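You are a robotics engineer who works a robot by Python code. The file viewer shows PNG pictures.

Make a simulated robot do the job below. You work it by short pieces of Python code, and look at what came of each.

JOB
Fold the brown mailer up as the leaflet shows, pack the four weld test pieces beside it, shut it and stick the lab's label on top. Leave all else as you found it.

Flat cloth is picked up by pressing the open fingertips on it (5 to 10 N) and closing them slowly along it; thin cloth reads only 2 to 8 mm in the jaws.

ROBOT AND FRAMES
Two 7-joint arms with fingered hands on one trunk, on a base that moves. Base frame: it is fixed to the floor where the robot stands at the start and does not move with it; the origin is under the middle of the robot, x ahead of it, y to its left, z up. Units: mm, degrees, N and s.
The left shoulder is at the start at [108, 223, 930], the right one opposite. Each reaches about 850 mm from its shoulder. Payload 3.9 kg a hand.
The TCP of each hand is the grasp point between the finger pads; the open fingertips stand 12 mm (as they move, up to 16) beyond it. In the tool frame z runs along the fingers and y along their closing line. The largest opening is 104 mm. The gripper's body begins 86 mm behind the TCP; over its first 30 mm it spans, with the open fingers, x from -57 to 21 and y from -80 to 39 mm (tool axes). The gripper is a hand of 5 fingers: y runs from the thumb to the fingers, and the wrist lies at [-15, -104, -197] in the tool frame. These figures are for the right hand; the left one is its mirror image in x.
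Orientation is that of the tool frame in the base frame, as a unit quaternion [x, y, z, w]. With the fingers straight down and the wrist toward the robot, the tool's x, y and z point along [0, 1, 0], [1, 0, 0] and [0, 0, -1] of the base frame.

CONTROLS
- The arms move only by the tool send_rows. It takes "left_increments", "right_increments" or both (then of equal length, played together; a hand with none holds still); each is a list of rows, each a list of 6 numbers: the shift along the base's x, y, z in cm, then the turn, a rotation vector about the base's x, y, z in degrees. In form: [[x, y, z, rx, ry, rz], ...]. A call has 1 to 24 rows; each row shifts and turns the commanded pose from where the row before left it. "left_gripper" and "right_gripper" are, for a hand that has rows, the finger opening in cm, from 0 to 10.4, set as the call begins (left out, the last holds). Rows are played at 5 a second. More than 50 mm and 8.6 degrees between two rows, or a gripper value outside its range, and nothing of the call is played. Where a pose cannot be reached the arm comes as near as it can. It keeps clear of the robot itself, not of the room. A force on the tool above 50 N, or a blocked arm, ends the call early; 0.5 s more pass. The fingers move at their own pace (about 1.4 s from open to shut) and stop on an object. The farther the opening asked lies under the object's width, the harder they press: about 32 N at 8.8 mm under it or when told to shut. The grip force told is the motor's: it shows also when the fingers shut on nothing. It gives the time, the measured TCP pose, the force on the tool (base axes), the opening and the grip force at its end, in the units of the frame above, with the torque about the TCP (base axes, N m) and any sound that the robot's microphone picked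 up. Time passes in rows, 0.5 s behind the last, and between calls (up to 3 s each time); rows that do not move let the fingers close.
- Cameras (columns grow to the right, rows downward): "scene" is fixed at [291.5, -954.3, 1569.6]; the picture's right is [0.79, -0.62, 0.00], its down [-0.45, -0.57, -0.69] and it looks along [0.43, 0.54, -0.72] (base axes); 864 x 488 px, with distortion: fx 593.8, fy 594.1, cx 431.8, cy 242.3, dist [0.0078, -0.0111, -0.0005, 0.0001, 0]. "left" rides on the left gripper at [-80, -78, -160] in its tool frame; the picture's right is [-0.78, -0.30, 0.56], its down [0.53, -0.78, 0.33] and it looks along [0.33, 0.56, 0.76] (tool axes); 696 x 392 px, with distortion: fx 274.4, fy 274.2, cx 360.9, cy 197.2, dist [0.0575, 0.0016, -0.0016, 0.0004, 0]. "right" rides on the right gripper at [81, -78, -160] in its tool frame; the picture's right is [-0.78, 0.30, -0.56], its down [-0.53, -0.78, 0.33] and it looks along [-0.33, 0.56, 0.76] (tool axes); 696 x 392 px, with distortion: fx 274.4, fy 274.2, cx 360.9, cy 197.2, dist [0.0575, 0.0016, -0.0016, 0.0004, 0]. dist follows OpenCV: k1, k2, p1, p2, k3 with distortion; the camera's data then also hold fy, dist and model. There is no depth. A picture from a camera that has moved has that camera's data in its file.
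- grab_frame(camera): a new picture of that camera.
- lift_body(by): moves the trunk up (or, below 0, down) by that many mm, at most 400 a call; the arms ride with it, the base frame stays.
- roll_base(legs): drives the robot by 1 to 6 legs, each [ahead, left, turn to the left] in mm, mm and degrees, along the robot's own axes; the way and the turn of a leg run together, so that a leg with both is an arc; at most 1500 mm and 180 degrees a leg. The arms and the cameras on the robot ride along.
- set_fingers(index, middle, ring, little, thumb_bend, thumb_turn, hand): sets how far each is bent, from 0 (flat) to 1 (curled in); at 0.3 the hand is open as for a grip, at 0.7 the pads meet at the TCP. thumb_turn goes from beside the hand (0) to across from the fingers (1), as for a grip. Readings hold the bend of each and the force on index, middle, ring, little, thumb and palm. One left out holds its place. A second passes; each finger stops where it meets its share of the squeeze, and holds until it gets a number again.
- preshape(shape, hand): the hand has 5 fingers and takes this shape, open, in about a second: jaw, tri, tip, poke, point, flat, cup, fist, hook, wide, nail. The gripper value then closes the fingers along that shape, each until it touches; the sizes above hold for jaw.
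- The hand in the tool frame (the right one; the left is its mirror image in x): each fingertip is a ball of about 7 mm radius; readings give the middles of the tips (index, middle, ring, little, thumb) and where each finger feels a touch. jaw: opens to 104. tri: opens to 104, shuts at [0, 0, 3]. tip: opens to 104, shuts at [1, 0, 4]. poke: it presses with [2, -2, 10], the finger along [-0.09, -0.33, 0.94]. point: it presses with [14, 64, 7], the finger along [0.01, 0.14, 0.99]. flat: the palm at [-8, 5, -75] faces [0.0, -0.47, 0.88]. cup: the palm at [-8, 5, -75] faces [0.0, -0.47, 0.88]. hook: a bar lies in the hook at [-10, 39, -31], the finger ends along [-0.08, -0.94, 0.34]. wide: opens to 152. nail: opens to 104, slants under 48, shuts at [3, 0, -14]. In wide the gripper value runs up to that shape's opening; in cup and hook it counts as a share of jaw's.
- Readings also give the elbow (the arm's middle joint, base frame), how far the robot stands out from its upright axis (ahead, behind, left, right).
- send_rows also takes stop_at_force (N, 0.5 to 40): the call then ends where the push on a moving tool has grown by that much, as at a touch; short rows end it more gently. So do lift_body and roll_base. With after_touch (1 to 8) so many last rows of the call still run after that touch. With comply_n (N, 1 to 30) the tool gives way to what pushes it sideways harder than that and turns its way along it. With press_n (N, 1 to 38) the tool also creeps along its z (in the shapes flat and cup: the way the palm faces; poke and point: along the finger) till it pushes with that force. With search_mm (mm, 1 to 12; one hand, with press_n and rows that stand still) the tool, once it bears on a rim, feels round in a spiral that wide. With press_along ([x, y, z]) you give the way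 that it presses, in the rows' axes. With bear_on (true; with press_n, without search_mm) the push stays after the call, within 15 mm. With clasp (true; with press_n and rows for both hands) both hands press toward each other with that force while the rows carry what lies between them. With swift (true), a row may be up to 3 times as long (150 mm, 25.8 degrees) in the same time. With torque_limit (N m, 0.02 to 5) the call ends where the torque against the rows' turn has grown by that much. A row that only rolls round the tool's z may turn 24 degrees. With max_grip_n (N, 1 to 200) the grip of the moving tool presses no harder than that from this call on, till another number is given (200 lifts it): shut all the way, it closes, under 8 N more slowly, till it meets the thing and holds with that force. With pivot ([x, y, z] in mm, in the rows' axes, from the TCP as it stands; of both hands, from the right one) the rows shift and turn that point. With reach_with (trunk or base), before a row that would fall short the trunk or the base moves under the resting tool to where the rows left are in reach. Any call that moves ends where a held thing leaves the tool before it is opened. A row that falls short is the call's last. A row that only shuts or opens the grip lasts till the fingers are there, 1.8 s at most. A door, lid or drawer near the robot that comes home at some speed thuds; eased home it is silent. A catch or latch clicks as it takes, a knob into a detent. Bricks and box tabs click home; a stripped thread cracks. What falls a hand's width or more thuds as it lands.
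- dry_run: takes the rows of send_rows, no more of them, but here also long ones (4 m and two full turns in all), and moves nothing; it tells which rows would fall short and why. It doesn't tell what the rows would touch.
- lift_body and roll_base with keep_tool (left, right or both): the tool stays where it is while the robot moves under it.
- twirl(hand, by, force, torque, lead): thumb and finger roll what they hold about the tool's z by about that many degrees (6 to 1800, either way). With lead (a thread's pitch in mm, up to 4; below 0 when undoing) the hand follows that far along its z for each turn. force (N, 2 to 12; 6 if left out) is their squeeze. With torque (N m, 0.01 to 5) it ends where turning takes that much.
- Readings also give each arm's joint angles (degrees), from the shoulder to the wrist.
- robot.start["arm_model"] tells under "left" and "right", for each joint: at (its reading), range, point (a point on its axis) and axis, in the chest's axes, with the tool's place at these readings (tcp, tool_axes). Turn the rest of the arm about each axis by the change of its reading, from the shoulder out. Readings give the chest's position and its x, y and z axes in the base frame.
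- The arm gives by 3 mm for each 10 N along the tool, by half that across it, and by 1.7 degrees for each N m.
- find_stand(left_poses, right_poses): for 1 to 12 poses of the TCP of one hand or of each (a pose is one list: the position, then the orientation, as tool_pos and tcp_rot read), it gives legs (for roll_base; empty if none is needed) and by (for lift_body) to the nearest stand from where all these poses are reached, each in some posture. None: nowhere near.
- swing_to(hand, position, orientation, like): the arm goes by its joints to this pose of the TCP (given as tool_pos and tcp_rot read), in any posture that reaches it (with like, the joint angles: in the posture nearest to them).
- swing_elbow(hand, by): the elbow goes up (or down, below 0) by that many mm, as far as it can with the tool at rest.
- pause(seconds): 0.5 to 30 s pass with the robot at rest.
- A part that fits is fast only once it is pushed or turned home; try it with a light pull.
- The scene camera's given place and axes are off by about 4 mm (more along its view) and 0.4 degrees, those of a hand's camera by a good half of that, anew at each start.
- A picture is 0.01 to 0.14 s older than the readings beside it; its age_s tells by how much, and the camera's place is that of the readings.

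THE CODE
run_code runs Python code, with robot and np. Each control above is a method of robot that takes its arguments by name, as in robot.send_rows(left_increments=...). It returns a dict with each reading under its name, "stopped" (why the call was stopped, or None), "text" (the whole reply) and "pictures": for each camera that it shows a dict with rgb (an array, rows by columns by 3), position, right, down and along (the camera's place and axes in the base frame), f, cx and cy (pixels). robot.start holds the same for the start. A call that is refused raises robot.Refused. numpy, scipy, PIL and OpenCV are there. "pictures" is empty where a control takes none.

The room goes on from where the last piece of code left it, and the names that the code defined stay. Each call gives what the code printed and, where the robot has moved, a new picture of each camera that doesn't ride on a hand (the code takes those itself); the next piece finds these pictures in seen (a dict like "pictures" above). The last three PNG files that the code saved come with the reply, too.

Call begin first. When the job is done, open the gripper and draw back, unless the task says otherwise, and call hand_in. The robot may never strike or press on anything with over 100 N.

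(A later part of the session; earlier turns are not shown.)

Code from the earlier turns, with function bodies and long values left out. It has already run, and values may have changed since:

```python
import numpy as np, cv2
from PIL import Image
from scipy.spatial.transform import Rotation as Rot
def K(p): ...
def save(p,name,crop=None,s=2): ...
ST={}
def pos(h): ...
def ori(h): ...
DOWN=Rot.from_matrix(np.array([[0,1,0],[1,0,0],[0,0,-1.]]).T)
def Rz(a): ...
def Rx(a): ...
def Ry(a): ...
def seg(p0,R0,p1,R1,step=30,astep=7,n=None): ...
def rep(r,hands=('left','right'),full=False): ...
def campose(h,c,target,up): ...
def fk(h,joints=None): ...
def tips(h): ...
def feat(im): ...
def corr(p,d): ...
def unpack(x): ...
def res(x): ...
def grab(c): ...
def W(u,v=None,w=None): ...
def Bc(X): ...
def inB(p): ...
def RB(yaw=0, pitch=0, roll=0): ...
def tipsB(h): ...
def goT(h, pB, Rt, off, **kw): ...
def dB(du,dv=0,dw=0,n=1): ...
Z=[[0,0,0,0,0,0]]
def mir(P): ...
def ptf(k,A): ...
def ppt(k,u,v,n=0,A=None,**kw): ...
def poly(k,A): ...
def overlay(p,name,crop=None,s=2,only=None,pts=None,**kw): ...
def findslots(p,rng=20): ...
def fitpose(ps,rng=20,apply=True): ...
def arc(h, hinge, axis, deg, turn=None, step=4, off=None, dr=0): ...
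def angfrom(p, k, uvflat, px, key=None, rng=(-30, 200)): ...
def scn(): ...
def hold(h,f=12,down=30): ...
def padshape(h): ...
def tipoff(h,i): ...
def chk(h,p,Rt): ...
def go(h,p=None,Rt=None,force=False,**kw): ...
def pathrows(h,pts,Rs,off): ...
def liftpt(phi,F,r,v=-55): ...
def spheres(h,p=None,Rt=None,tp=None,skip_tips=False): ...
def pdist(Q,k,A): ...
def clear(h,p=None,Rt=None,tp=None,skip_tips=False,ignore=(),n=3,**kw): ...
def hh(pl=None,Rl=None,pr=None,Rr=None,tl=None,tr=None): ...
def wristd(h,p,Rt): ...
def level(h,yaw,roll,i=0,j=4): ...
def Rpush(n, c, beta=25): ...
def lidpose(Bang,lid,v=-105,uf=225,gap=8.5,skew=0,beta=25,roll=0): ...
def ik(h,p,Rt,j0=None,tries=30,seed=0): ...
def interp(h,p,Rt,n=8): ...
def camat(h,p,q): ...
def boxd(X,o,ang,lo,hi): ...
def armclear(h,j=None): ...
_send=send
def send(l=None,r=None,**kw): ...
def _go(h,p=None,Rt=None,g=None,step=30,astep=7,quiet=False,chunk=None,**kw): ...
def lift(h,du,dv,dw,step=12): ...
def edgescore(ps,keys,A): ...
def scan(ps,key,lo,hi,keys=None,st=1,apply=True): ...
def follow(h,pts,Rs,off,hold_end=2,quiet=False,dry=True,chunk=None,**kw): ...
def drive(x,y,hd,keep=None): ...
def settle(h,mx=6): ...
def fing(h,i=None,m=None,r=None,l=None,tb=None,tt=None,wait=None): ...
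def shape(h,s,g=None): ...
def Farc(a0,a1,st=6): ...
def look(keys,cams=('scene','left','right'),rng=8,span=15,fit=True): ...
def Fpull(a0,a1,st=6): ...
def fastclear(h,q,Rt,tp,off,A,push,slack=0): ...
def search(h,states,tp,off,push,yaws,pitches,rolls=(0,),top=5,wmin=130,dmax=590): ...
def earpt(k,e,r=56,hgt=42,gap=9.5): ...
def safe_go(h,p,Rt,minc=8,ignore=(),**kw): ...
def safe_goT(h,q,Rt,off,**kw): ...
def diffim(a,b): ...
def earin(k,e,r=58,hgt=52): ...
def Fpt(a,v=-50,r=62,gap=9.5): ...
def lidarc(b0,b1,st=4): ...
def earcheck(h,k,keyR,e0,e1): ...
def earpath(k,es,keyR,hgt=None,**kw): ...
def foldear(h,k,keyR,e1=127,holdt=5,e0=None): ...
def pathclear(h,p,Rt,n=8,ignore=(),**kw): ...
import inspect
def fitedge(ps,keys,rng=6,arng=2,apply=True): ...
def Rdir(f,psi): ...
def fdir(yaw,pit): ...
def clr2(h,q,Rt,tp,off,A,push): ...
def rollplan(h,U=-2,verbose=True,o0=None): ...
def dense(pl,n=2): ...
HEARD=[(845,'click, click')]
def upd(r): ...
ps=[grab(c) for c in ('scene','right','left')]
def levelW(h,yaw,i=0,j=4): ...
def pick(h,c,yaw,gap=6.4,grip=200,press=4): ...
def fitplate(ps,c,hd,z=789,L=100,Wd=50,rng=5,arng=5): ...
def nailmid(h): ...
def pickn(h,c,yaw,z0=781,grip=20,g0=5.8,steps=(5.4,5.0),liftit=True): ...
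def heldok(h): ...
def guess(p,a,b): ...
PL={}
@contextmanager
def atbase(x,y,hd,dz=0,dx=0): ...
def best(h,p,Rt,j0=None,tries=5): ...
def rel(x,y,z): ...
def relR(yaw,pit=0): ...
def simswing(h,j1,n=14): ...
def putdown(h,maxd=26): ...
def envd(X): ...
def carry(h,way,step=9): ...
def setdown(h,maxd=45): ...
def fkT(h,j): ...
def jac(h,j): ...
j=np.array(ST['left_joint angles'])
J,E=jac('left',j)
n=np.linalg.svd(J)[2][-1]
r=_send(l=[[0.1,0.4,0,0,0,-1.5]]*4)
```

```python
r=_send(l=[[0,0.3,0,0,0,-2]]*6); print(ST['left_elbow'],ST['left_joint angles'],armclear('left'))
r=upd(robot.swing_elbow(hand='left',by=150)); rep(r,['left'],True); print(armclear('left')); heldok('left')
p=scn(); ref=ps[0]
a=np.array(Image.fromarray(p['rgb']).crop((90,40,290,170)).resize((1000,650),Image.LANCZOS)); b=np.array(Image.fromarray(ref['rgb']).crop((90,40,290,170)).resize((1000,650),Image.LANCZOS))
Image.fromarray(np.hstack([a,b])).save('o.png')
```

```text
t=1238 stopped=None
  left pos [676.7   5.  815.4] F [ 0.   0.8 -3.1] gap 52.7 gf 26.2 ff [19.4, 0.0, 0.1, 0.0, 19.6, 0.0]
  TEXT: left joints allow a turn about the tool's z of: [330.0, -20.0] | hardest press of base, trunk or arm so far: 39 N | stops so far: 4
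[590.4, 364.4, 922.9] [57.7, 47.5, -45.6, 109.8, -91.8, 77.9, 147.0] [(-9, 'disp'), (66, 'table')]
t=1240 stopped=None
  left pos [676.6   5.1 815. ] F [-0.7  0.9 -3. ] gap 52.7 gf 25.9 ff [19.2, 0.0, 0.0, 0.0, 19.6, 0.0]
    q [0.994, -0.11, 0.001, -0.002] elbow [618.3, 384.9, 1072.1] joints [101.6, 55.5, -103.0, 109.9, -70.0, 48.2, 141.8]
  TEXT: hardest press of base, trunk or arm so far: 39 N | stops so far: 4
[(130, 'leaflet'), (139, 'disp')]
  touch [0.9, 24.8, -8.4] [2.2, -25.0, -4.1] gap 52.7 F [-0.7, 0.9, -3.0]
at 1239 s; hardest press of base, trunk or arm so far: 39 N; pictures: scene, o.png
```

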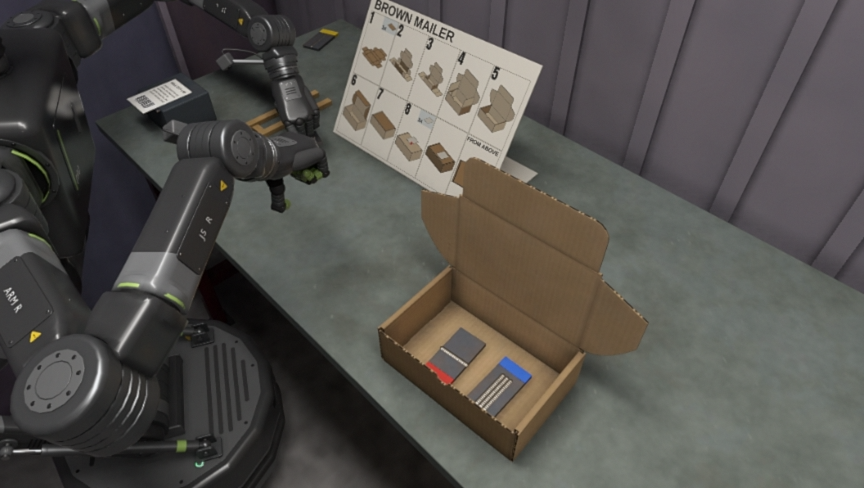

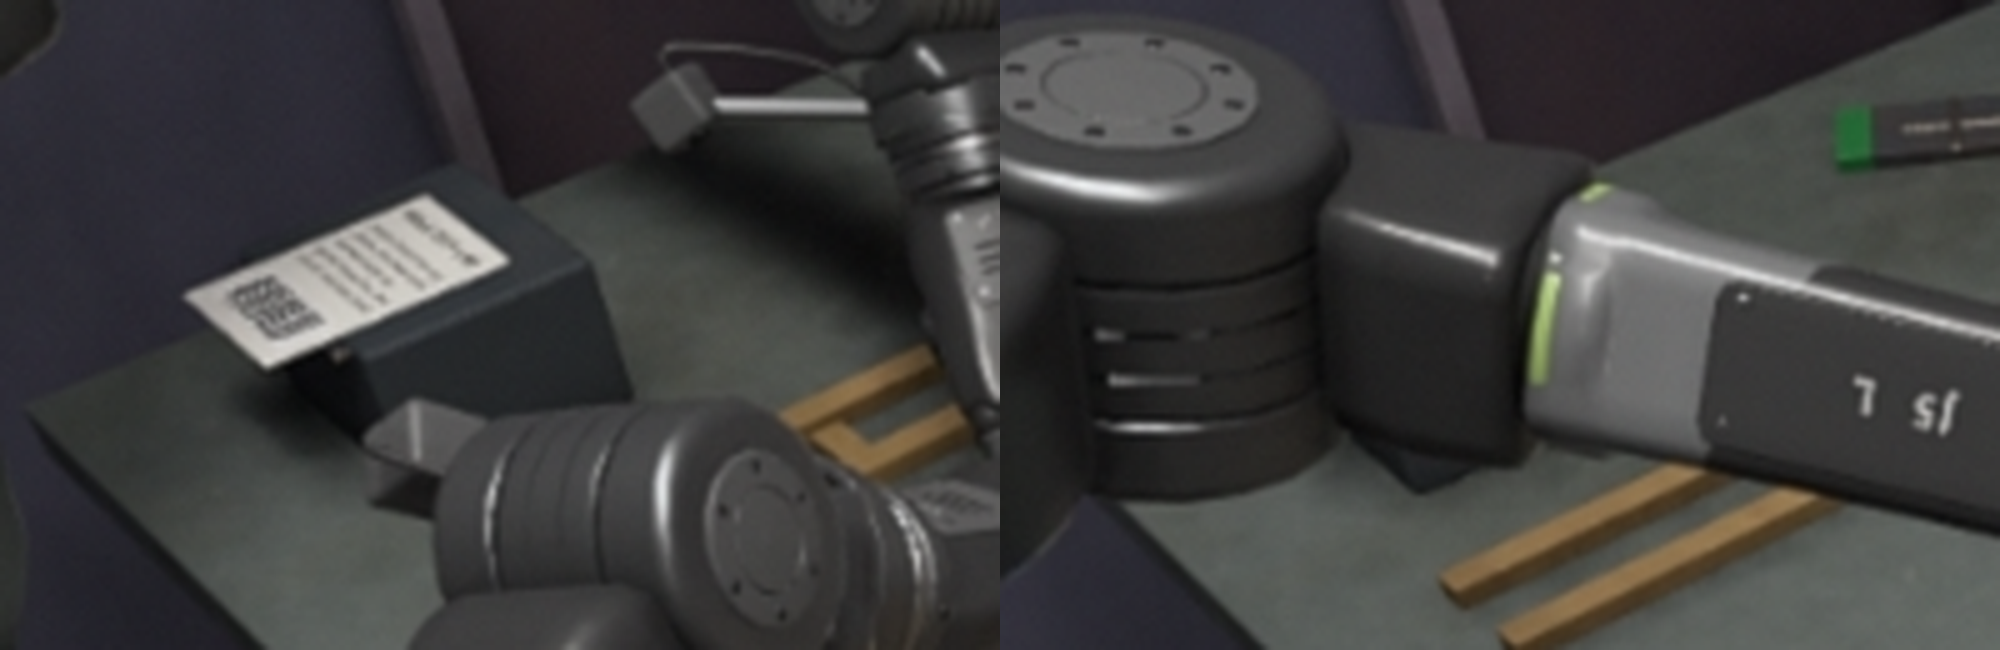

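```python
MISHAP3='t=1234-1236 left elbow/forearm on label dispenser corner, up to 36 N; nothing moved'
def predict(h,p,Rt,j=None,p0=None,R0=None):
    j=np.array(ST[h+'_joint angles'] if j is None else j,float); lo,hi=np.array(robot.start['arm_model'][h]['range']).T
    p0=pos(h) if p0 is None else p0; R0=ori(h) if R0 is None else R0
    mm=(999,0); cc=(999,'')
    for r in seg(p0,R0,p,Rt,15,4):
        J,E=jac(h,j); d=np.r_[np.array(r[:3])*10,r[3:]]; Wt=np.diag([1,1,1,5,5,5.]); A=Wt@J; j=j+A.T@np.linalg.solve(A@A.T+.01*np.eye(6),Wt@d)
        m=np.minimum(j-lo,hi-j); m[3]=min(hi[3]-j[3]+10,j[3]); mm=min(mm,(round(float(m.min())),int(m.argmin())+1)); cc=min(cc,armclear(h,j)[0])
    return mm,cc,j
_go0=go
def go(h,p=None,Rt=None,force=False,**kw):
    p=pos(h) if p is None else np.array(p,float); Rt=ori(h) if Rt is None else Rt
    mm,cc,j=predict(h,p,Rt)
    if not force and (cc[0]<45 or (mm[0]<12 and cc[0]<170)): raise RuntimeError('predicted joint margin %s arm clearance %s joints %s'%(mm,cc,j.round()))
    return _go0(h,p,Rt,force=force,**kw)
def carry(h,way,step=9):
    offn=nailmid(h)
    for c,yaw in way:
        Rt=Rz(yaw)*DOWN
        safe_go(h,np.array(c,float)-Rt.apply(offn),Rt,step=step,astep=2.5,minc=5); heldok(h); print(ST[h+'_joint angles'],ST[h+'_elbow'],armclear(h))
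for c,yaw in [((650,-120,803),-115),((650,-120,803),-122),((620,-120,803),-122)]: print(predict('left',np.array(c,float),Rz(yaw)*DOWN), hh(pl=np.array(c,float),Rl=Rz(yaw)*DOWN))
```

```text
((30, 7), (123, 'leaflet'), array([  98.4,   32.7, -100.9,   97.6,  -68. ,   48.2,  139.3])) (145, 'mcp', 'tip')
((31, 7), (118, 'leaflet'), array([ 97.1,  31.3, -99.1,  94.3, -63.9,  53. , 129.9])) (143, 'mcp', 'tip')
((30, 7), (127, 'leaflet'), array([  98.1,   31.9, -100.5,  100.6,  -67.1,   49.8,  135.8])) (131, 'mcp', 'tip')
at 1239 s; hardest press of base, trunk or arm so far: 39 N; pictures: none, as the robot has not moved
```

```python
carry('left',[((635,-125,815),-115)])
setdown('left')
p=grab('left'); PL['green']=fitplate([p],(636,-125),-25,rng=6,arng=6)
print(ST['left_joint angles'],ST['left_elbow'])
Ry_=Rz(-62)*Rx(35)*DOWN; pyel=np.array([976,428,789])-Ry_.apply([0,0,-10])
print(wristd('left',pyel,Ry_), chk('left',pyel,Ry_)[:200])
j=None;p0=None;R0=None
for p_,R_ in [((700,100,870),Rz(-110)*DOWN),((800,330,870),Rz(-90)*Rx(15)*DOWN),(pyel+[0,0,60],Ry_),(pyel,Ry_)]:
    mm,cc,j=predict('left',np.array(p_,float),R_,j,p0,R0); p0,R0=np.array(p_,float),R_; print(mm,cc,j.round(),fk('left',j)[3].round())
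```

```text
touch [0.9, 24.7, -7.6] [1.8, -24.9, -3.7] gap 52.7 F [-0.2, -0.8, -3.2]
[98.8, 31.9, -101.3, 99.0, -69.8, 47.4, 142.7] [662.9, 258.9, 1061.6] [(137, 'disp'), (144, 'leaflet')]
[[623.1, -151.3, 794.0], [646.9, -98.6, 795.8]] [-0.8, -0.8, -0.1]
[-0.1, 0.1, 0.1] [0.1, 0.1, 0.0, 0.0, 0.1, 0.1]
plate [ 637.6 -123.8  -26.4] score 0.97
[99.5, 32.3, -100.4, 99.4, -69.1, 48.7, 142.5] [660.4, 261.2, 1063.0]
582 every row is in reach
left fingertips at the last pose, as now bent (base frame): [[995.0, 396.0, 785.0], [962.0, 424.0, 823.0], [968.0, 431.0, 839.0], [972.0, 434.0, 851.0], [960.0, 461.0, 785.0]]
(30, 7) (131, 'leaflet') [104.  68. -96. 107. -57.  66. 121.] [ 571.  442. 1075.]
(47, 4) (67, 'wallL') [104.  92. -95.  90. -57.  67.  97.] [ 461.  517. 1063.]
(48, 3) (69, 'wallL') [ 97.  78. -99.  61. -59.  37.  94.] [ 531.  478. 1059.]
(48, 3) (117, 'table') [ 87.  75. -98.  58. -48.  30.  84.] [ 539.  470. 1041.]
at 1252 s; hardest press of base, trunk or arm so far: 39 N; pictures: scene, f.png
```

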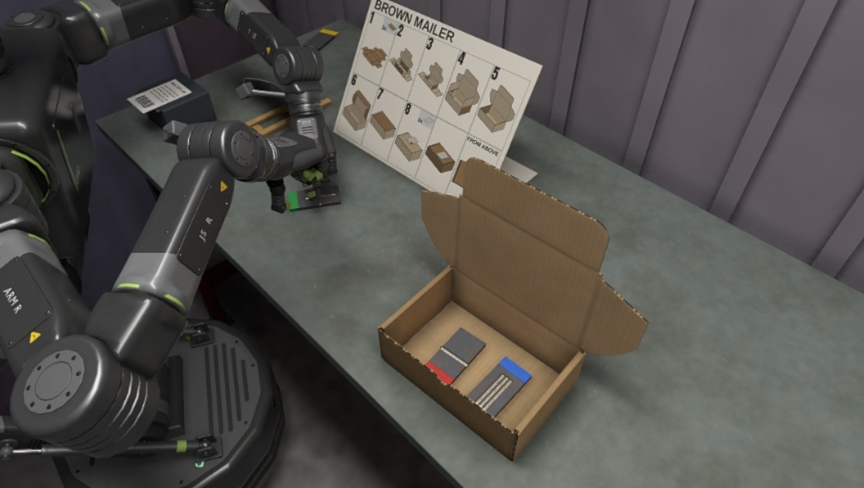

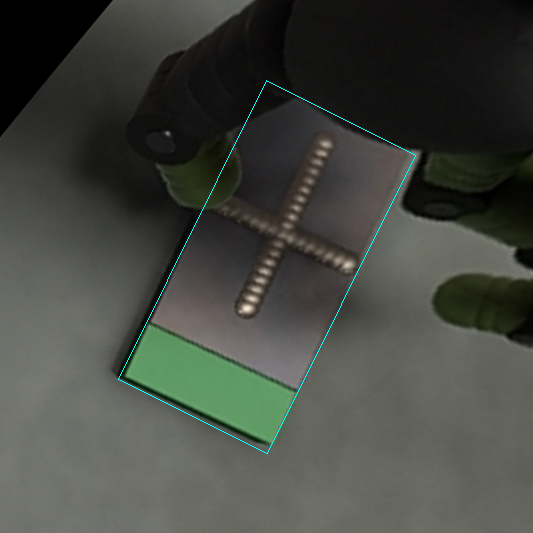

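```python
def predway(h,way):
    j=None;p0=None;R0=None; worst=999
    for p_,R_ in way:
        mm,cc,j=predict(h,np.array(p_,float),R_,j,p0,R0); p0,R0=np.array(p_,float),R_; print(mm,cc,j.round(),fk(h,j)[3].round(),wristd(h,p0,R0)); worst=min(worst,cc[0],mm[0]*5)
    return worst
way=[((700,60,870),Rz(-112)*DOWN),((850,260,880),Rz(-100)*DOWN),((900,350,870),Rz(-80)*Rx(12)*DOWN),((965,420,850),Rz(-65)*Rx(28)*DOWN)]
if predway('left',way)>85:
    for p_,R_ in way:
        safe_go('left',p_,R_,step=18,astep=4); print(ST['left_joint angles'],ST['left_elbow'],armclear('left'))
    p=grab('left'); PL['yellow']=fitplate([p],(976,428),27.9,rng=8,arng=5); save(p,'l.png')
```

```text
(30, 7) (127, 'leaflet') [103.  62. -96. 105. -58.  65. 124.] [ 596.  414. 1076.] 421
(29, 6) (143, 'leaflet') [103.  66. -94.  63. -51.  86.  96.] [ 578.  435. 1073.] 566
(31, 6) (140, 'wallL') [101.  75. -93.  61. -54.  71.  96.] [ 542.  469. 1068.] 570
(47, 6) (132, 'wallL') [ 97.  77. -94.  57. -57.  49.  93.] [ 534.  475. 1059.] 580
[102.5, 61.1, -94.1, 103.7, -58.6, 65.7, 124.1] [598.5, 411.8, 1075.1] [(140, 'leaflet'), (148, 'disp')]
[103.0, 64.8, -94.4, 60.7, -51.2, 86.3, 95.1] [582.9, 430.0, 1074.9] [(151, 'disp'), (192, 'wallL')]
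[100.9, 73.4, -92.2, 59.4, -55.5, 70.6, 96.9] [550.6, 462.4, 1069.3] [(146, 'wallL'), (153, 'disp')]
[95.1, 73.6, -91.1, 54.0, -58.1, 50.3, 93.9] [549.7, 462.8, 1056.4] [(145, 'wallL'), (146, 'disp')]
plate [975.6 423.5  26.3] score 1.34
at 1263 s; hardest press of base, trunk or arm so far: 39 N; pictures: scene, f.png, l.png
```

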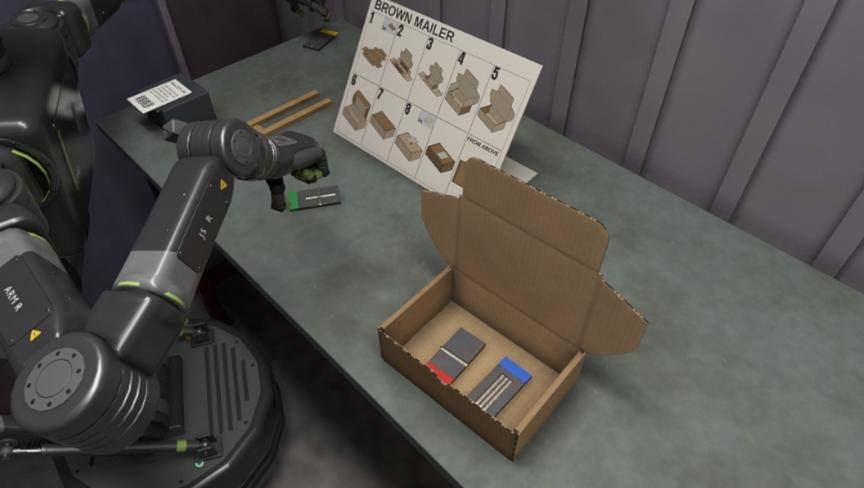

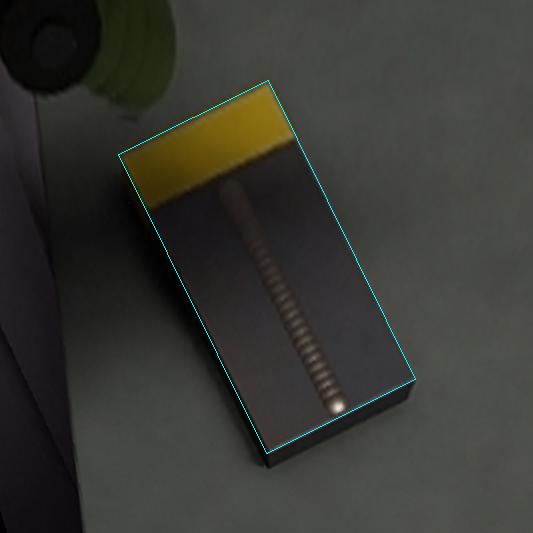

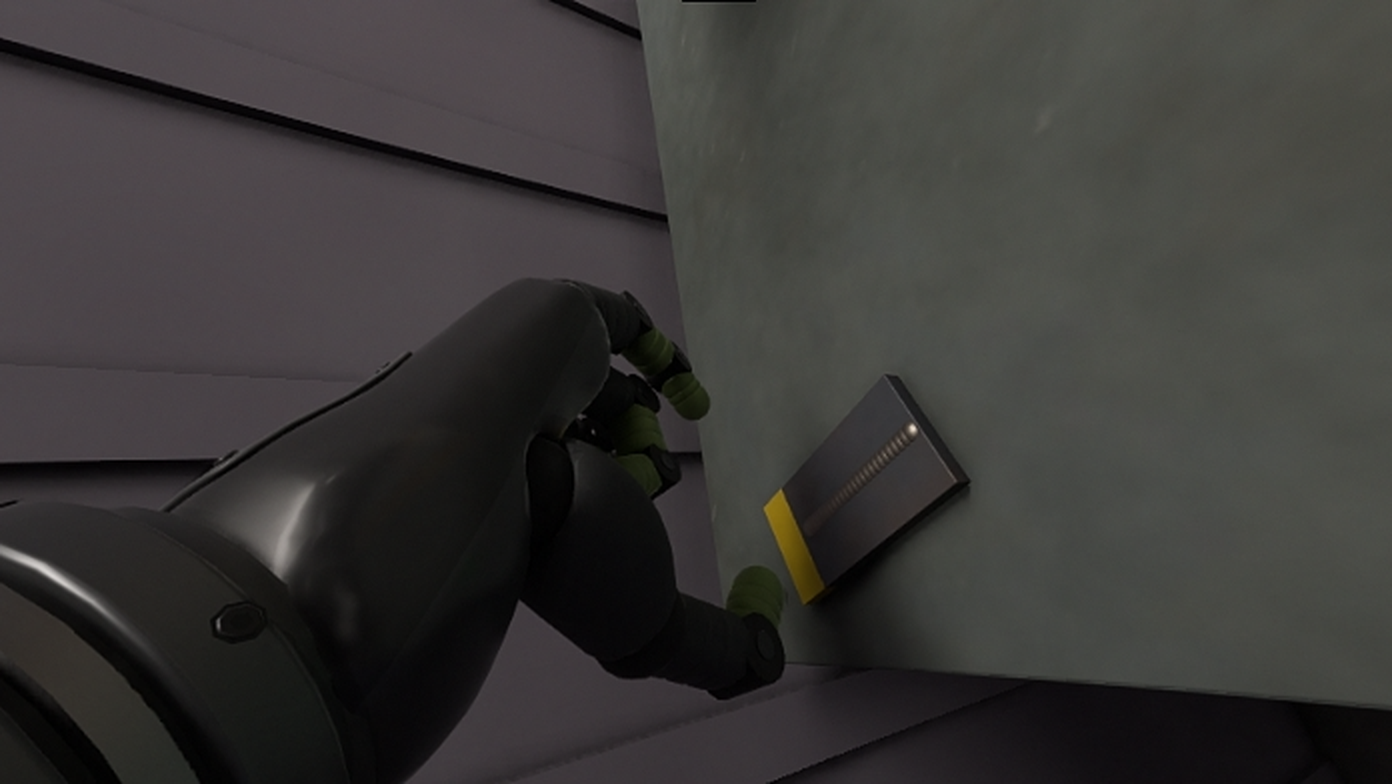

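```python
src=inspect.getsource(pickn).replace("liftit=True):","liftit=True,roll=0):").replace("Rt=Rz(yaw)*DOWN;","Rt=Rz(yaw)*Rx(roll)*DOWN;")
exec(src)
pickn('left',(976.5,423.5),26.3-90,grip=12,liftit=False,roll=28)
h='left'; offn=nailmid(h); c0=pos(h)+ori(h).apply(offn); print(c0)
Rt=Rz(-95)*Rx(28)*DOWN; tgt=np.array([850,320,c0[2]+2.0])-Rt.apply(offn)
print(predict(h,tgt,Rt))
go(h,pos(h)+[0,0,2],quiet=True)
go(h,tgt,Rt,step=8,astep=2.5,stop_at_force=6); heldok(h)
print(ST['left_joint angles'],ST['left_elbow'],armclear('left'))
save(grab('left'),'l.png')
```

```text
touch True [[992.3, 391.4, 790.5], [959.6, 457.3, 790.3]]
5.4 53.7 [[989.1, 391.4, 788.2], [957.1, 451.7, 788.9]] [-1.1, 0.2, 7.2] [2.4, 0.0, 0.2, 0.0, 4.0, 0.0]
5.0 50.6 [[987.8, 393.8, 788.4], [960.3, 449.6, 789.3]] [2.8, 0.7, 5.0] [5.4, 0.0, 0.0, 0.1, 3.2, 0.0]
t=1280 stopped=None
  left pos [979.5 424.8 777.9] F [2.7 1.1 4. ] gap 50.5 gf 12.2 ff [10.0, 0.1, 0.1, 0.0, 9.7, 0.0]
  TEXT: left joints allow a turn about the tool's z of: [20.0, -30.0] | hardest press of base, trunk or arm so far: 39 N | stops so far: 4
[[987.2, 394.8, 788.6], [960.9, 448.4, 789.1]] [[-0.8, 30.4, -12.3], [0.1, -29.3, -13.0]] [[-0.8, 26.0, -11.7], None, None, None, [-0.5, -24.7, -11.4]]
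[974.  421.6 788.9]
((50, 4), (98, 'wallL'), array([ 79.8,  83.7, -87.1,  80.5, -45.7,  48.1,  70. ]))
t=1289 stopped=None
  left pos [856.  320.3 780.6] F [1.7 1.1 3.3] gap 50.1 gf 12.0 ff [7.2, 0.0, 0.1, 0.0, 9.0, 0.0]
  TEXT: left joints allow a turn about the tool's z of: [220.0, -50.0] | hardest press of base, trunk or arm so far: 39 N | stops so far: 4
  touch [0.1, 25.1, -8.6] [0.3, -24.1, -8.6] gap 50.1 F [1.7, 1.1, 3.3]
[78.4, 83.4, -85.3, 80.1, -46.7, 48.5, 70.8] [502.1, 496.0, 1043.7] [(99, 'wallL'), (126, 'table')]
at 1289 s; hardest press of base, trunk or arm so far: 39 N; pictures: scene, l.png
```

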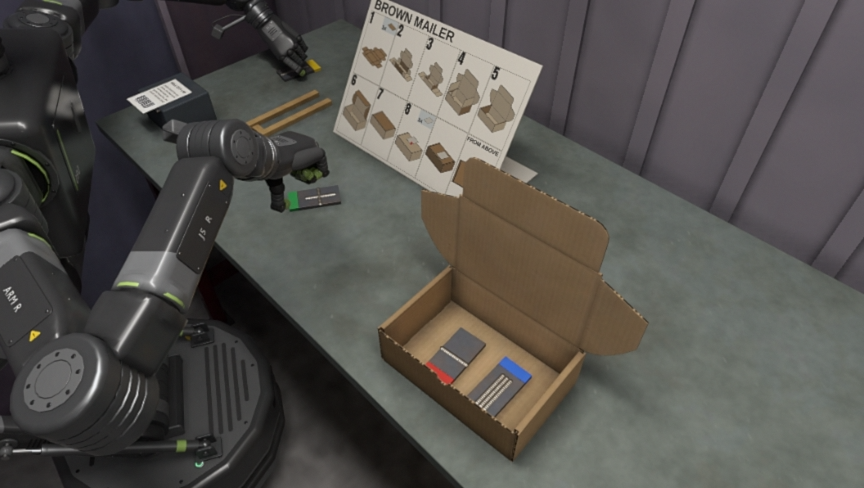

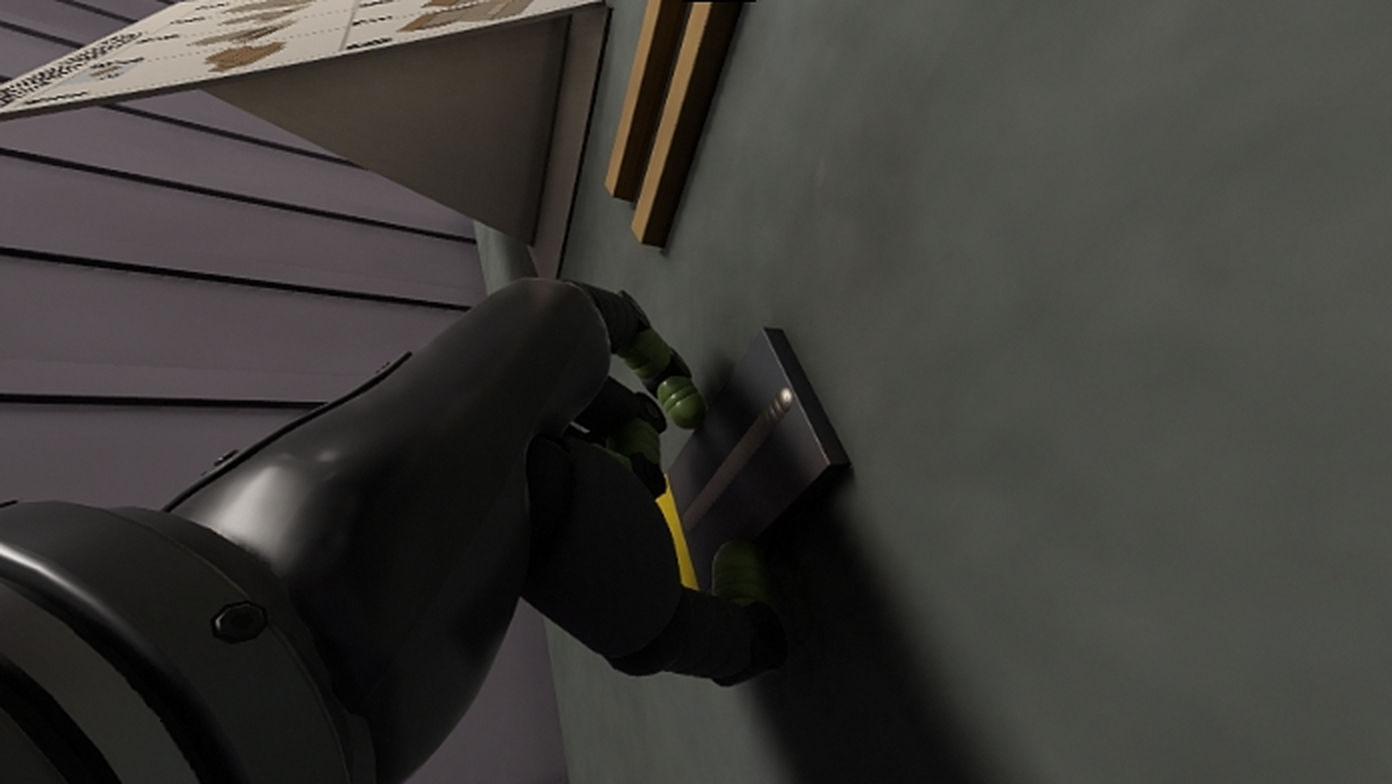

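```python
send(l=dB(0,0,4,3)+Z*3,lg=5.9,max_grip_n=200,quiet=True); lift(h,0,0,35,step=10)
safe_go(h,[845,325,840],Rz(-95)*DOWN,step=15,astep=4)
p=grab('left'); x=fitplate([p],(850,320),-5,rng=7,arng=7)
pickn('left',(x[0]+1,x[1]-.7),x[2]-90,grip=26)
print(ST['left_joint angles'],ST['left_elbow'],armclear(h))
way=[((835,310,813),Rz(-100)*DOWN),((790,200,816),Rz(-105)*DOWN),((700,80,816),Rz(-112)*DOWN),((660,0,803),Rz(-115)*DOWN)]
predway('left',way)
```

```text
plate [851.9 321.7  -4.3] score 1.03
touch True [[847.9, 284.6, 789.9], [853.3, 357.2, 789.4]]
5.4 53.7 [[849.4, 286.0, 787.4], [854.5, 355.5, 789.0]] [1.0, 1.1, 5.9] [1.5, 0.1, 0.0, 0.1, 5.0, 0.0]
5.0 49.4 [[848.0, 289.3, 788.7], [853.2, 351.6, 789.6]] [1.2, 0.4, 3.0] [1.2, 0.1, 0.0, 0.1, 4.9, 0.1]
t=1311 stopped=None
  left pos [851.9 320.4 775.7] F [-0.8  1.1  5.9] gap 45.3 gf 26.1 ff [20.8, 0.1, 0.1, 0.1, 24.0, 0.1]
  TEXT: left joints allow a turn about the tool's z of: [40.0, -60.0] | hardest press of base, trunk or arm so far: 39 N | stops so far: 4
[[848.4, 291.8, 788.9], [854.3, 350.1, 788.7]] [[-1.3, 28.8, -13.1], [0.1, -29.7, -13.1]] [[0.1, 24.4, -11.7], None, None, None, [0.8, -25.5, -9.3]]
t=1312 stopped=None
  left pos [851.7 320.8 784.6] F [-0.2  0.3 -3.1] gap 50.1 gf 25.8 ff [19.9, 0.0, 0.0, 0.0, 20.0, 0.0]
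  TEXT: left joints allow a turn about the tool's z of: [40.0, -60.0] | hardest press of base, trunk or arm so far: 39 N | stops so far: 4
[0.09, -0.25, -3.13] [[848.2, 292.2, 797.8], [854.1, 350.5, 797.6]] [[-1.3, 28.8, -13.1], [0.1, -29.7, -13.1]] [[-0.1, 25.6, -10.8], None, None, None, [0.1, -25.3, -12.5]]
[84.4, 66.3, -83.9, 52.4, -52.7, 81.9, 86.0] [576.9, 438.4, 1031.9] [(113, 'disp'), (146, 'table')]
(30, 6) (118, 'disp') [ 88.  69. -84.  59. -54.  85.  87.] [ 566.  447. 1039.] 569
(31, 6) (123, 'disp') [ 88.  69. -84.  82. -57.  75. 102.] [ 565.  448. 1040.] 505
(41, 6) (111, 'disp') [ 89.  64. -86. 105. -64.  64. 120.] [ 583.  429. 1037.] 423
(40, 7) (98, 'disp') [ 89.  54. -89. 109. -71.  58. 132.] [ 617.  380. 1028.] 407
at 1313 s; hardest press of base, trunk or arm so far: 39 N; pictures: scene, f.png
```

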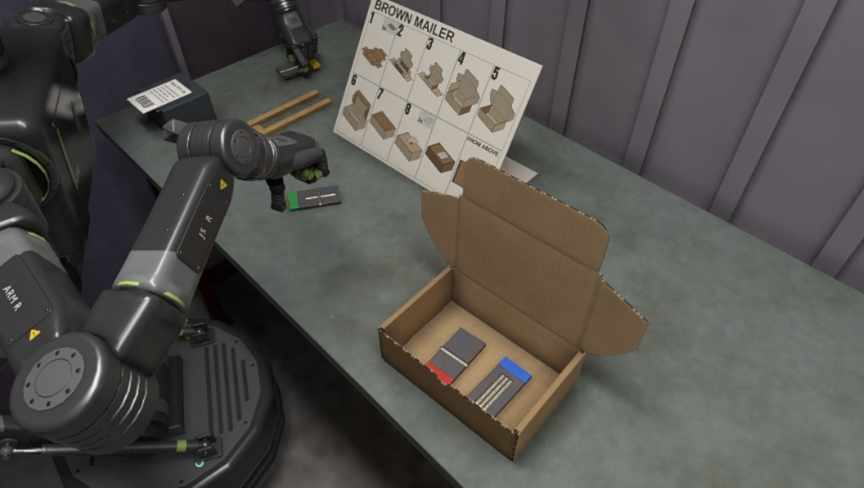

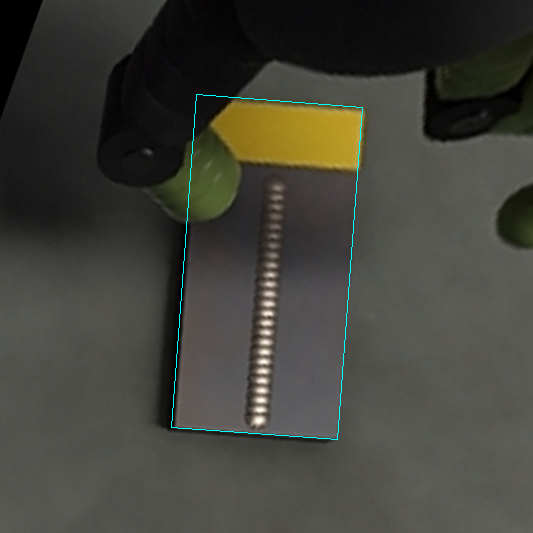

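```python
r=upd(robot.swing_elbow(hand='left',by=35)); print(ST['left_elbow']); heldok('left')
carry('left',[((838,312,824),-100),((790,200,828),-105),((700,80,828),-112),((660,-5,815),-115)])
setdown('left')
p=grab('left'); PL['yellow']=fitplate([p],(661,-5),-25,rng=6,arng=6); print(HEARD)
```

```text
[581.9, 431.7, 1059.5]
  touch [-1.3, 25.2, -11.6] [-0.4, -24.4, -12.3] gap 50.1 F [0.7, 0.4, -2.9]
  touch [0.0, 25.6, -10.8] [-0.3, -25.0, -11.7] gap 50.1 F [0.5, 1.0, -4.0]
[104.9, 67.5, -111.9, 58.0, -41.7, 80.4, 82.1] [573.5, 442.4, 1071.0] [(151, 'disp'), (171, 'table')]
  touch [-0.4, 26.5, -11.6] [0.8, -24.2, -11.1] gap 46.7 F [0.4, 0.6, -3.7]
[109.2, 67.4, -113.5, 81.4, -45.8, 69.0, 96.4] [571.1, 437.9, 1081.7] [(153, 'disp'), (176, 'table')]
  touch [-0.7, 26.0, -11.4] [-0.4, -24.1, -11.2] gap 46.7 F [-0.3, 0.2, -3.1]
[110.8, 62.0, -114.5, 104.2, -53.7, 55.0, 114.0] [591.1, 420.4, 1091.1] [(130, 'leaflet'), (153, 'disp')]
  touch [-0.6, 25.9, -11.5] [1.2, -23.9, -11.1] gap 46.7 F [0.3, -0.2, -3.2]
[108.7, 49.5, -115.2, 106.7, -56.4, 45.9, 123.4] [626.9, 360.9, 1098.3] [(113, 'leaflet'), (152, 'disp')]
[[649.0, -30.3, 788.8], [675.0, 21.1, 789.9]] [0.6, 0.9, -0.4]
[0.8, 3.4, 12.3] [12.7, 0.0, 0.0, 0.0, 0.0, 0.1]
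plate [661.9  -3.5 -25.7] score 1.03
[(845, 'click, click'), (916.2, 'heard: click, click')]
at 1336 s; hardest press of base, trunk or arm so far: 39 N; pictures: scene, f.png
```

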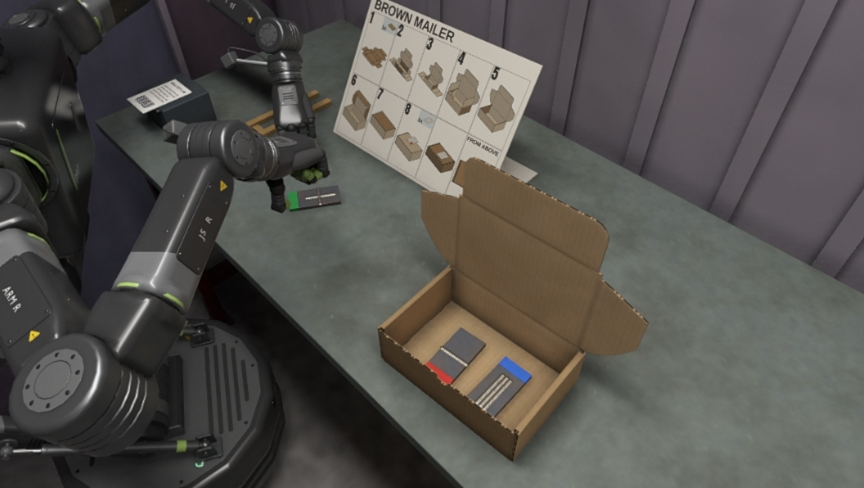

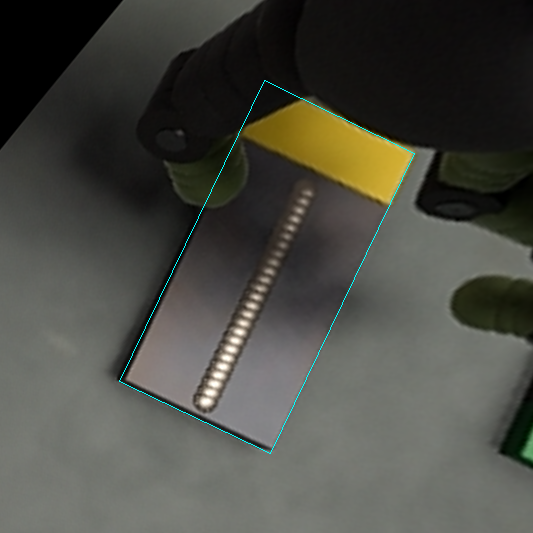

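```python
lift('left',0,0,30)
r=upd(robot.lift_body(by=145)); rep(r); print(armclear('left'),armclear('right'),ST['chest position'])
r=upd(robot.roll_base(legs=[list(map(float,Rz(20.3).apply([160-207.9,-210-22.5,0])[:2]))+[0],[0,0,25.3]])); rep(r); print(ST['robot x, y, heading'],armclear('left'),armclear('right'))
for s in ('left','right'): print(ST[s+'_elbow'],ST[s+'_joint angles'])
```

```text
t=1339 stopped=None
  left pos [661.5  -7.2 987.3] F [ 0.  -0.1  0. ] gap 59.2 gf 0.1 ff [0.1, 0.1, 0.0, 0.0, 0.0, 0.0]
  right pos [ 554.8 -280.1 1102.4] F [-0.2 -0.6 -0.7] gap 58.8 gf 0.0 ff [0.1, 0.0, 0.0, 0.0, 0.1, 0.1]
  TEXT: hardest press of base, trunk or arm so far: 39 N | stops so far: 4
[(202, 'leaflet'), (261, 'wallL')] [(390, 'table'), (478, 'cam')] [185.8, 30.0, 1216.7]
t=1343 stopped=None
  left pos [581.4 -45.3 989.6] F [-0.2  0.   0.3] gap 59.2 gf 0.1 ff [0.1, 0.0, 0.1, 0.0, 0.1, 0.1]
  right pos [ 602.5 -338.3 1105. ] F [ 0.4 -1.1  0.5] gap 58.8 gf 0.1 ff [0.0, 0.0, 0.1, 0.0, 0.0, 0.0]
  TEXT: hardest press of base, trunk or arm so far: 39 N | stops so far: 4
[155.2, -213.0, 5.1] [(271, 'wallL'), (288, 'disp')] [(318, 'table'), (362, 'cam')]
[369.9, 260.9, 1214.5] [90.5, 48.1, -95.0, 97.6, -60.6, 59.9, 125.4]
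[387.8, -690.5, 1156.8] [67.4, 59.6, -48.4, 122.7, 80.5, -67.9, 13.5]
at 1343 s; hardest press of base, trunk or arm so far: 39 N; pictures: scene
```

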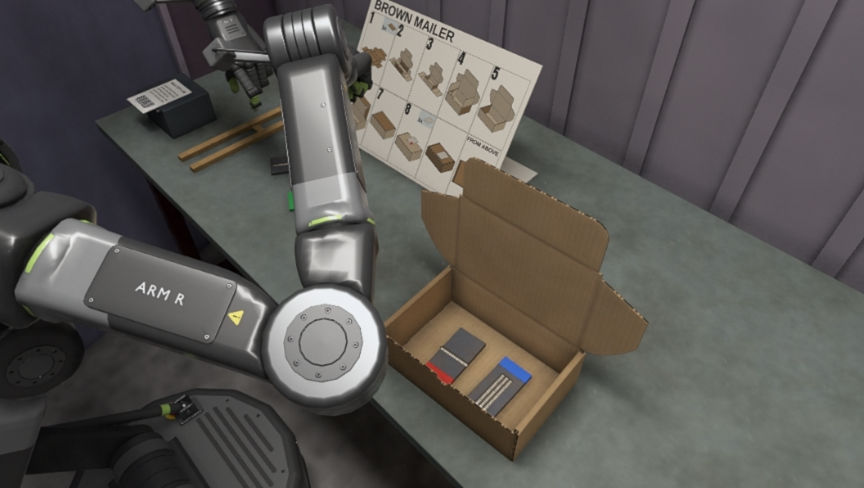

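```python
print(predict('left',np.array([560,210,1010.]),Rz(-80)*DOWN))
safe_go('left',[560,210,1010],Rz(-80)*DOWN); print(ST['left_elbow'],armclear('left'))
h='right'
safe_go(h,[648,-127,860],Rz(63.6)*DOWN); print(ST['right_elbow'],ST['right_joint angles'])
p=grab('right'); x=fitplate([p],(639,-125),-26.4)
pickn('right',(x[0]+.8,x[1]+.6),x[2]+90,grip=26)
```

```text
((36, 6), (168, 'wallL'), array([ 91.5,  72. , -92.4,  82.4, -53.2,  79.2, 101.3]))
[253.7, 323.7, 1215.6] [(169, 'wallL'), (298, 'disp')]
[473.6, -495.6, 1053.4] [58.3, 18.4, -71.7, 83.9, 57.7, -55.9, 1.4]
plate [ 637.6 -124.3  -24.9] score 0.82
touch True [[655.7, -88.7, 788.1], [624.6, -155.3, 788.9]]
5.4 53.6 [[654.3, -92.7, 788.8], [624.6, -155.0, 789.1]] [-0.2, -0.8, 6.0] [2.6, 0.1, 0.0, 0.1, 2.7, 0.1]
5.0 50.4 [[654.1, -95.4, 787.6], [627.7, -150.7, 787.6]] [0.4, 1.7, 4.8] [5.1, 0.0, 0.0, 0.0, 4.6, 0.1]
t=1365 stopped=None
  right pos [ 641.3 -122.9  775.1] F [-1.3 -0.6  4.7] gap 50.2 gf 26.1 ff [21.3, 0.0, 0.0, 0.1, 23.6, 0.0]
  TEXT: right joints allow a turn about the tool's z of: [110.0, -60.0] | hardest press of base, trunk or arm so far: 39 N | stops so far: 4
[[652.1, -96.7, 787.6], [629.1, -150.5, 787.5]] [[1.2, 28.4, -12.4], [-0.5, -30.1, -12.5]] [[-0.4, 24.5, -11.5], None, None, None, [-1.7, -24.9, -10.0]]
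t=1367 stopped=None
  right pos [ 638.6 -123.5  783.1] F [ 0.1 -0.3 -2.6] gap 50.2 gf 26.5 ff [19.7, 0.0, 0.0, 0.1, 19.7, 0.1]
  TEXT: right joints allow a turn about the tool's z of: [110.0, -70.0] | hardest press of base, trunk or arm so far: 39 N | stops so far: 4
[-0.19, -0.04, -3.2] [[649.4, -97.3, 795.6], [626.4, -151.1, 795.5]] [[1.2, 28.4, -12.4], [-0.5, -30.1, -12.5]] [[0.6, 25.0, -10.9], None, None, None, [-0.4, -24.9, -12.6]]
at 1367 s; hardest press of base, trunk or arm so far: 39 N; pictures: scene, f.png
```

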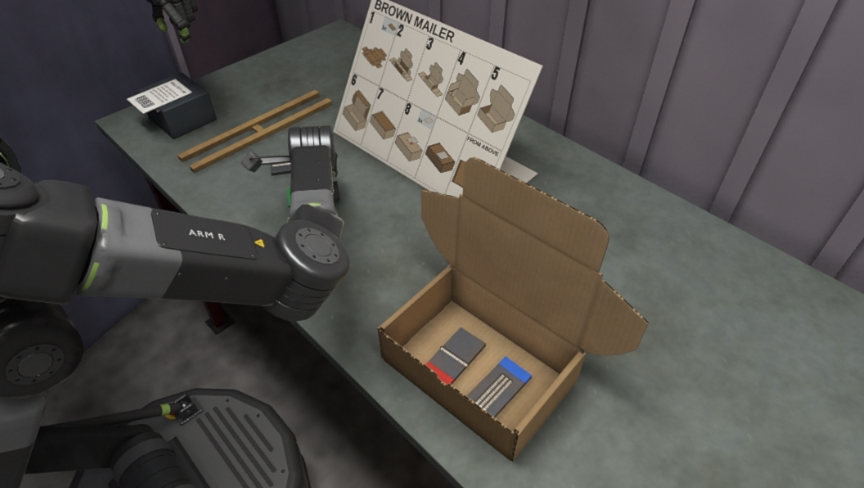

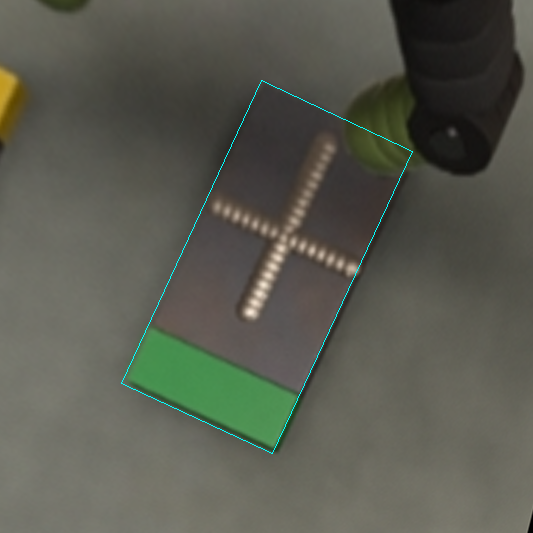

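```python
offn=nailmid(h); Rb=RB(90,0,0)
way=[((-25,240,45),Rb),((-20,225,120),Rb),((-6,39,120),Rb),((-6,39,38),Rb)]
predway(h,[(W(q)-Rt.apply(offn),Rt) for q,Rt in way])
send(r=[[0,0,.5,0,0,0]]*5,quiet=True); heldok(h)
for q,Rt in way:
    safe_goT(h,q,Rt,offn,step=9,astep=2.5,minc=3); heldok(h)
def putdown(h,maxd=26):
    r=send(**{h[0]:dB(0,0,-maxd,min(24,int(maxd/1.3)))},stop_at_force=3.5,quiet=True)
    print(tipsB(h)[[0,4]].round(1).tolist(),r[h+'_force'])
    if not r['stopped']: raise RuntimeError('no touch')
    r=send(**{h[0]:Z*8},press_n=3,press_along=[0,0,-1],quiet=True); print(tipsB(h)[[0,4]].round(1).tolist(),r[h+'_force'])
    send(**{h[0]:dB(0,0,5,3)+Z*3,h[0]+'g':5.9},max_grip_n=200,quiet=True); print(ST[h+'_force'],ST[h+'_finger forces'])
    lift(h,0,0,25,step=8)
putdown(h,28)
safe_goT(h,(-20,30,125),Rb,nailmid(h),step=20,minc=3)
p=grab('right'); save(p,'l.png')
```

```text
(41, 2) (147, 'table') [ 47.  54. -67.  95. 101. -61. -71.] [ 369. -671. 1084.] 460
(47, 6) (191, 'table') [ 54.  59. -64. 100. 105. -68. -67.] [ 368. -686. 1115.] 441
(30, 6) (254, 'table') [ 55.  64. -60.  71. 116. -85. -97.] [ 350. -705. 1135.] 543
(31, 6) (173, 'table') [  49.   59.  -62.   63.  115.  -79. -105.] [ 359. -687. 1103.] 569
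  touch [-0.1, 25.8, -10.6] [0.6, -25.4, -11.4] gap 50.2 F [0.8, -0.3, -4.0]
  touch [-0.3, 25.6, -11.1] [-0.4, -24.6, -10.8] gap 46.6 F [-0.4, -0.2, -3.7]
  touch [-0.4, 25.6, -11.3] [0.1, -23.2, -10.1] gap 46.6 F [-0.4, 0.3, -3.1]
  touch [-0.4, 26.3, -11.0] [-1.2, -24.1, -10.6] gap 46.6 F [0.4, -0.4, -3.5]
  touch [0.0, 25.9, -11.0] [-1.3, -23.5, -10.5] gap 46.6 F [0.0, 0.4, -2.7]
[[-7.0, 69.1, 18.5], [-5.9, 11.1, 18.9]] [-0.2, -0.1, -1.9]
[[-6.6, 71.3, 17.8], [-5.8, 11.1, 19.8]] [0.0, 0.3, 0.5]
[-0.1, -0.2, 0.6] [0.0, 0.0, 0.1, 0.0, 0.0, 0.0]
at 1397 s; hardest press of base, trunk or arm so far: 39 N; pictures: scene, l.png
```

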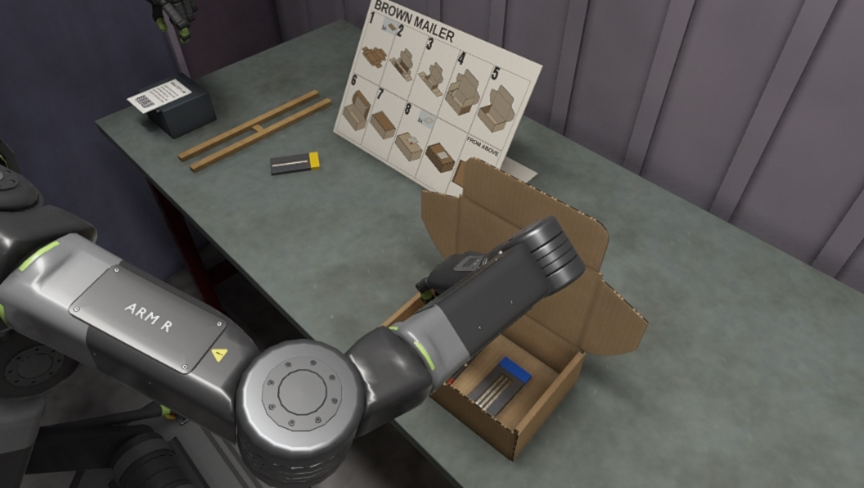

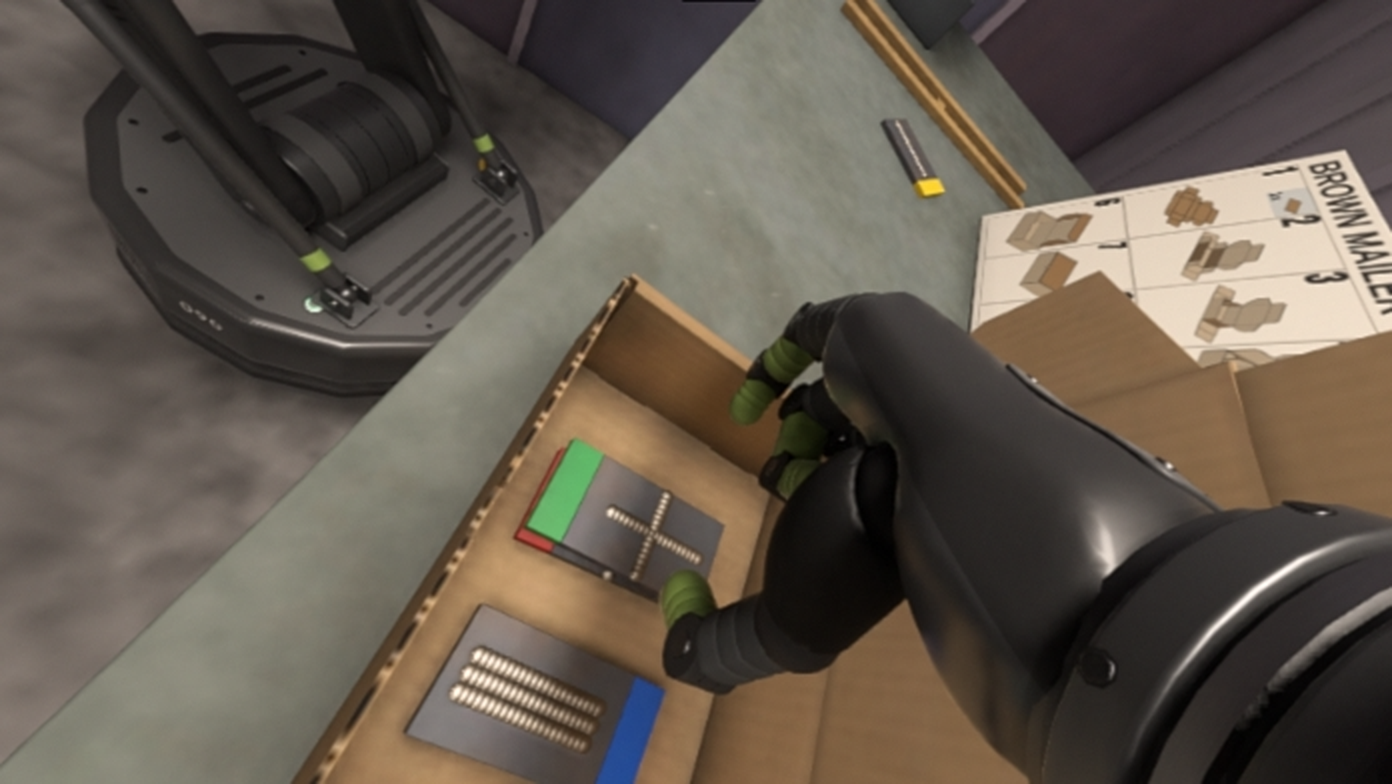

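```python
safe_goT(h,(-30,240,125),Rb,nailmid(h),step=25)
print(wristd(h,np.array([662.5,-4,776]),Rz(64.3)*DOWN))
predway(h,[((670,-8,850),Rz(64.3)*DOWN),((662.5,-4,776),Rz(64.3)*DOWN)])
safe_go(h,[665,-10,850],Rz(64.3)*DOWN); print(ST['right_elbow'],ST['right_joint angles'],hh())
p=grab('right'); x=fitplate([p],(662.5,-4),-25.7)
pickn('right',(x[0]+.8,x[1]+.6),x[2]+90,grip=26)
```

```text
600
(20, 2) (201, 'table') [ 62.  -3. -73.  59.  57. -52.  -2.] [ 477. -370. 1066.] 577
(16, 2) (143, 'table') [ 56.  -7. -75.  50.  56. -44.  -7.] [ 456. -353. 1038.] 600
[479.6, -374.0, 1067.9] [62.3, -2.9, -74.5, 58.2, 58.9, -51.1, -2.4] (169, 'pip', 'cam')
plate [659.   -5.3 -25.4] score 0.98
touch True [[675.8, 29.0, 788.7], [644.0, -37.4, 790.2]]
5.4 54.2 [[674.7, 26.2, 787.7], [646.4, -36.4, 788.7]] [-1.1, 0.0, 6.3] [1.8, 0.0, 0.1, 0.1, 3.7, 0.0]
5.0 50.6 [[672.3, 24.8, 788.6], [646.4, -32.2, 788.3]] [-0.5, -0.6, 6.5] [4.5, 0.0, 0.0, 0.0, 5.3, 0.1]
t=1421 stopped=None
  right pos [660.   -3.4 775.8] F [-0.6 -0.6  5.1] gap 50.1 gf 26.3 ff [22.2, 0.1, 0.0, 0.0, 24.0, 0.1]
  TEXT: right joints allow a turn about the tool's z of: [60.0, -20.0] | hardest press of base, trunk or arm so far: 39 N | stops so far: 4
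[[671.8, 23.1, 788.7], [646.0, -30.5, 788.9]] [[0.6, 29.1, -12.7], [1.2, -30.4, -13.3]] [[1.0, 25.4, -11.0], None, None, None, [-1.2, -24.9, -9.8]]
t=1423 stopped=None
  right pos [661.2  -4.7 785.3] F [ 0.  -0.6 -2.6] gap 50.4 gf 25.3 ff [20.0, 0.0, 0.0, 0.1, 20.0, 0.0]
  TEXT: right joints allow a turn about the tool's z of: [70.0, -20.0] | hardest press of base, trunk or arm so far: 39 N | stops so far: 4
[-0.26, 0.08, -3.3] [[673.0, 21.9, 798.1], [647.2, -31.8, 798.5]] [[0.6, 29.1, -12.7], [1.2, -30.4, -13.3]] [[1.3, 25.4, -11.3], None, None, None, [0.4, -25.6, -12.4]]
at 1423 s; hardest press of base, trunk or arm so far: 39 N; pictures: scene, f.png
```

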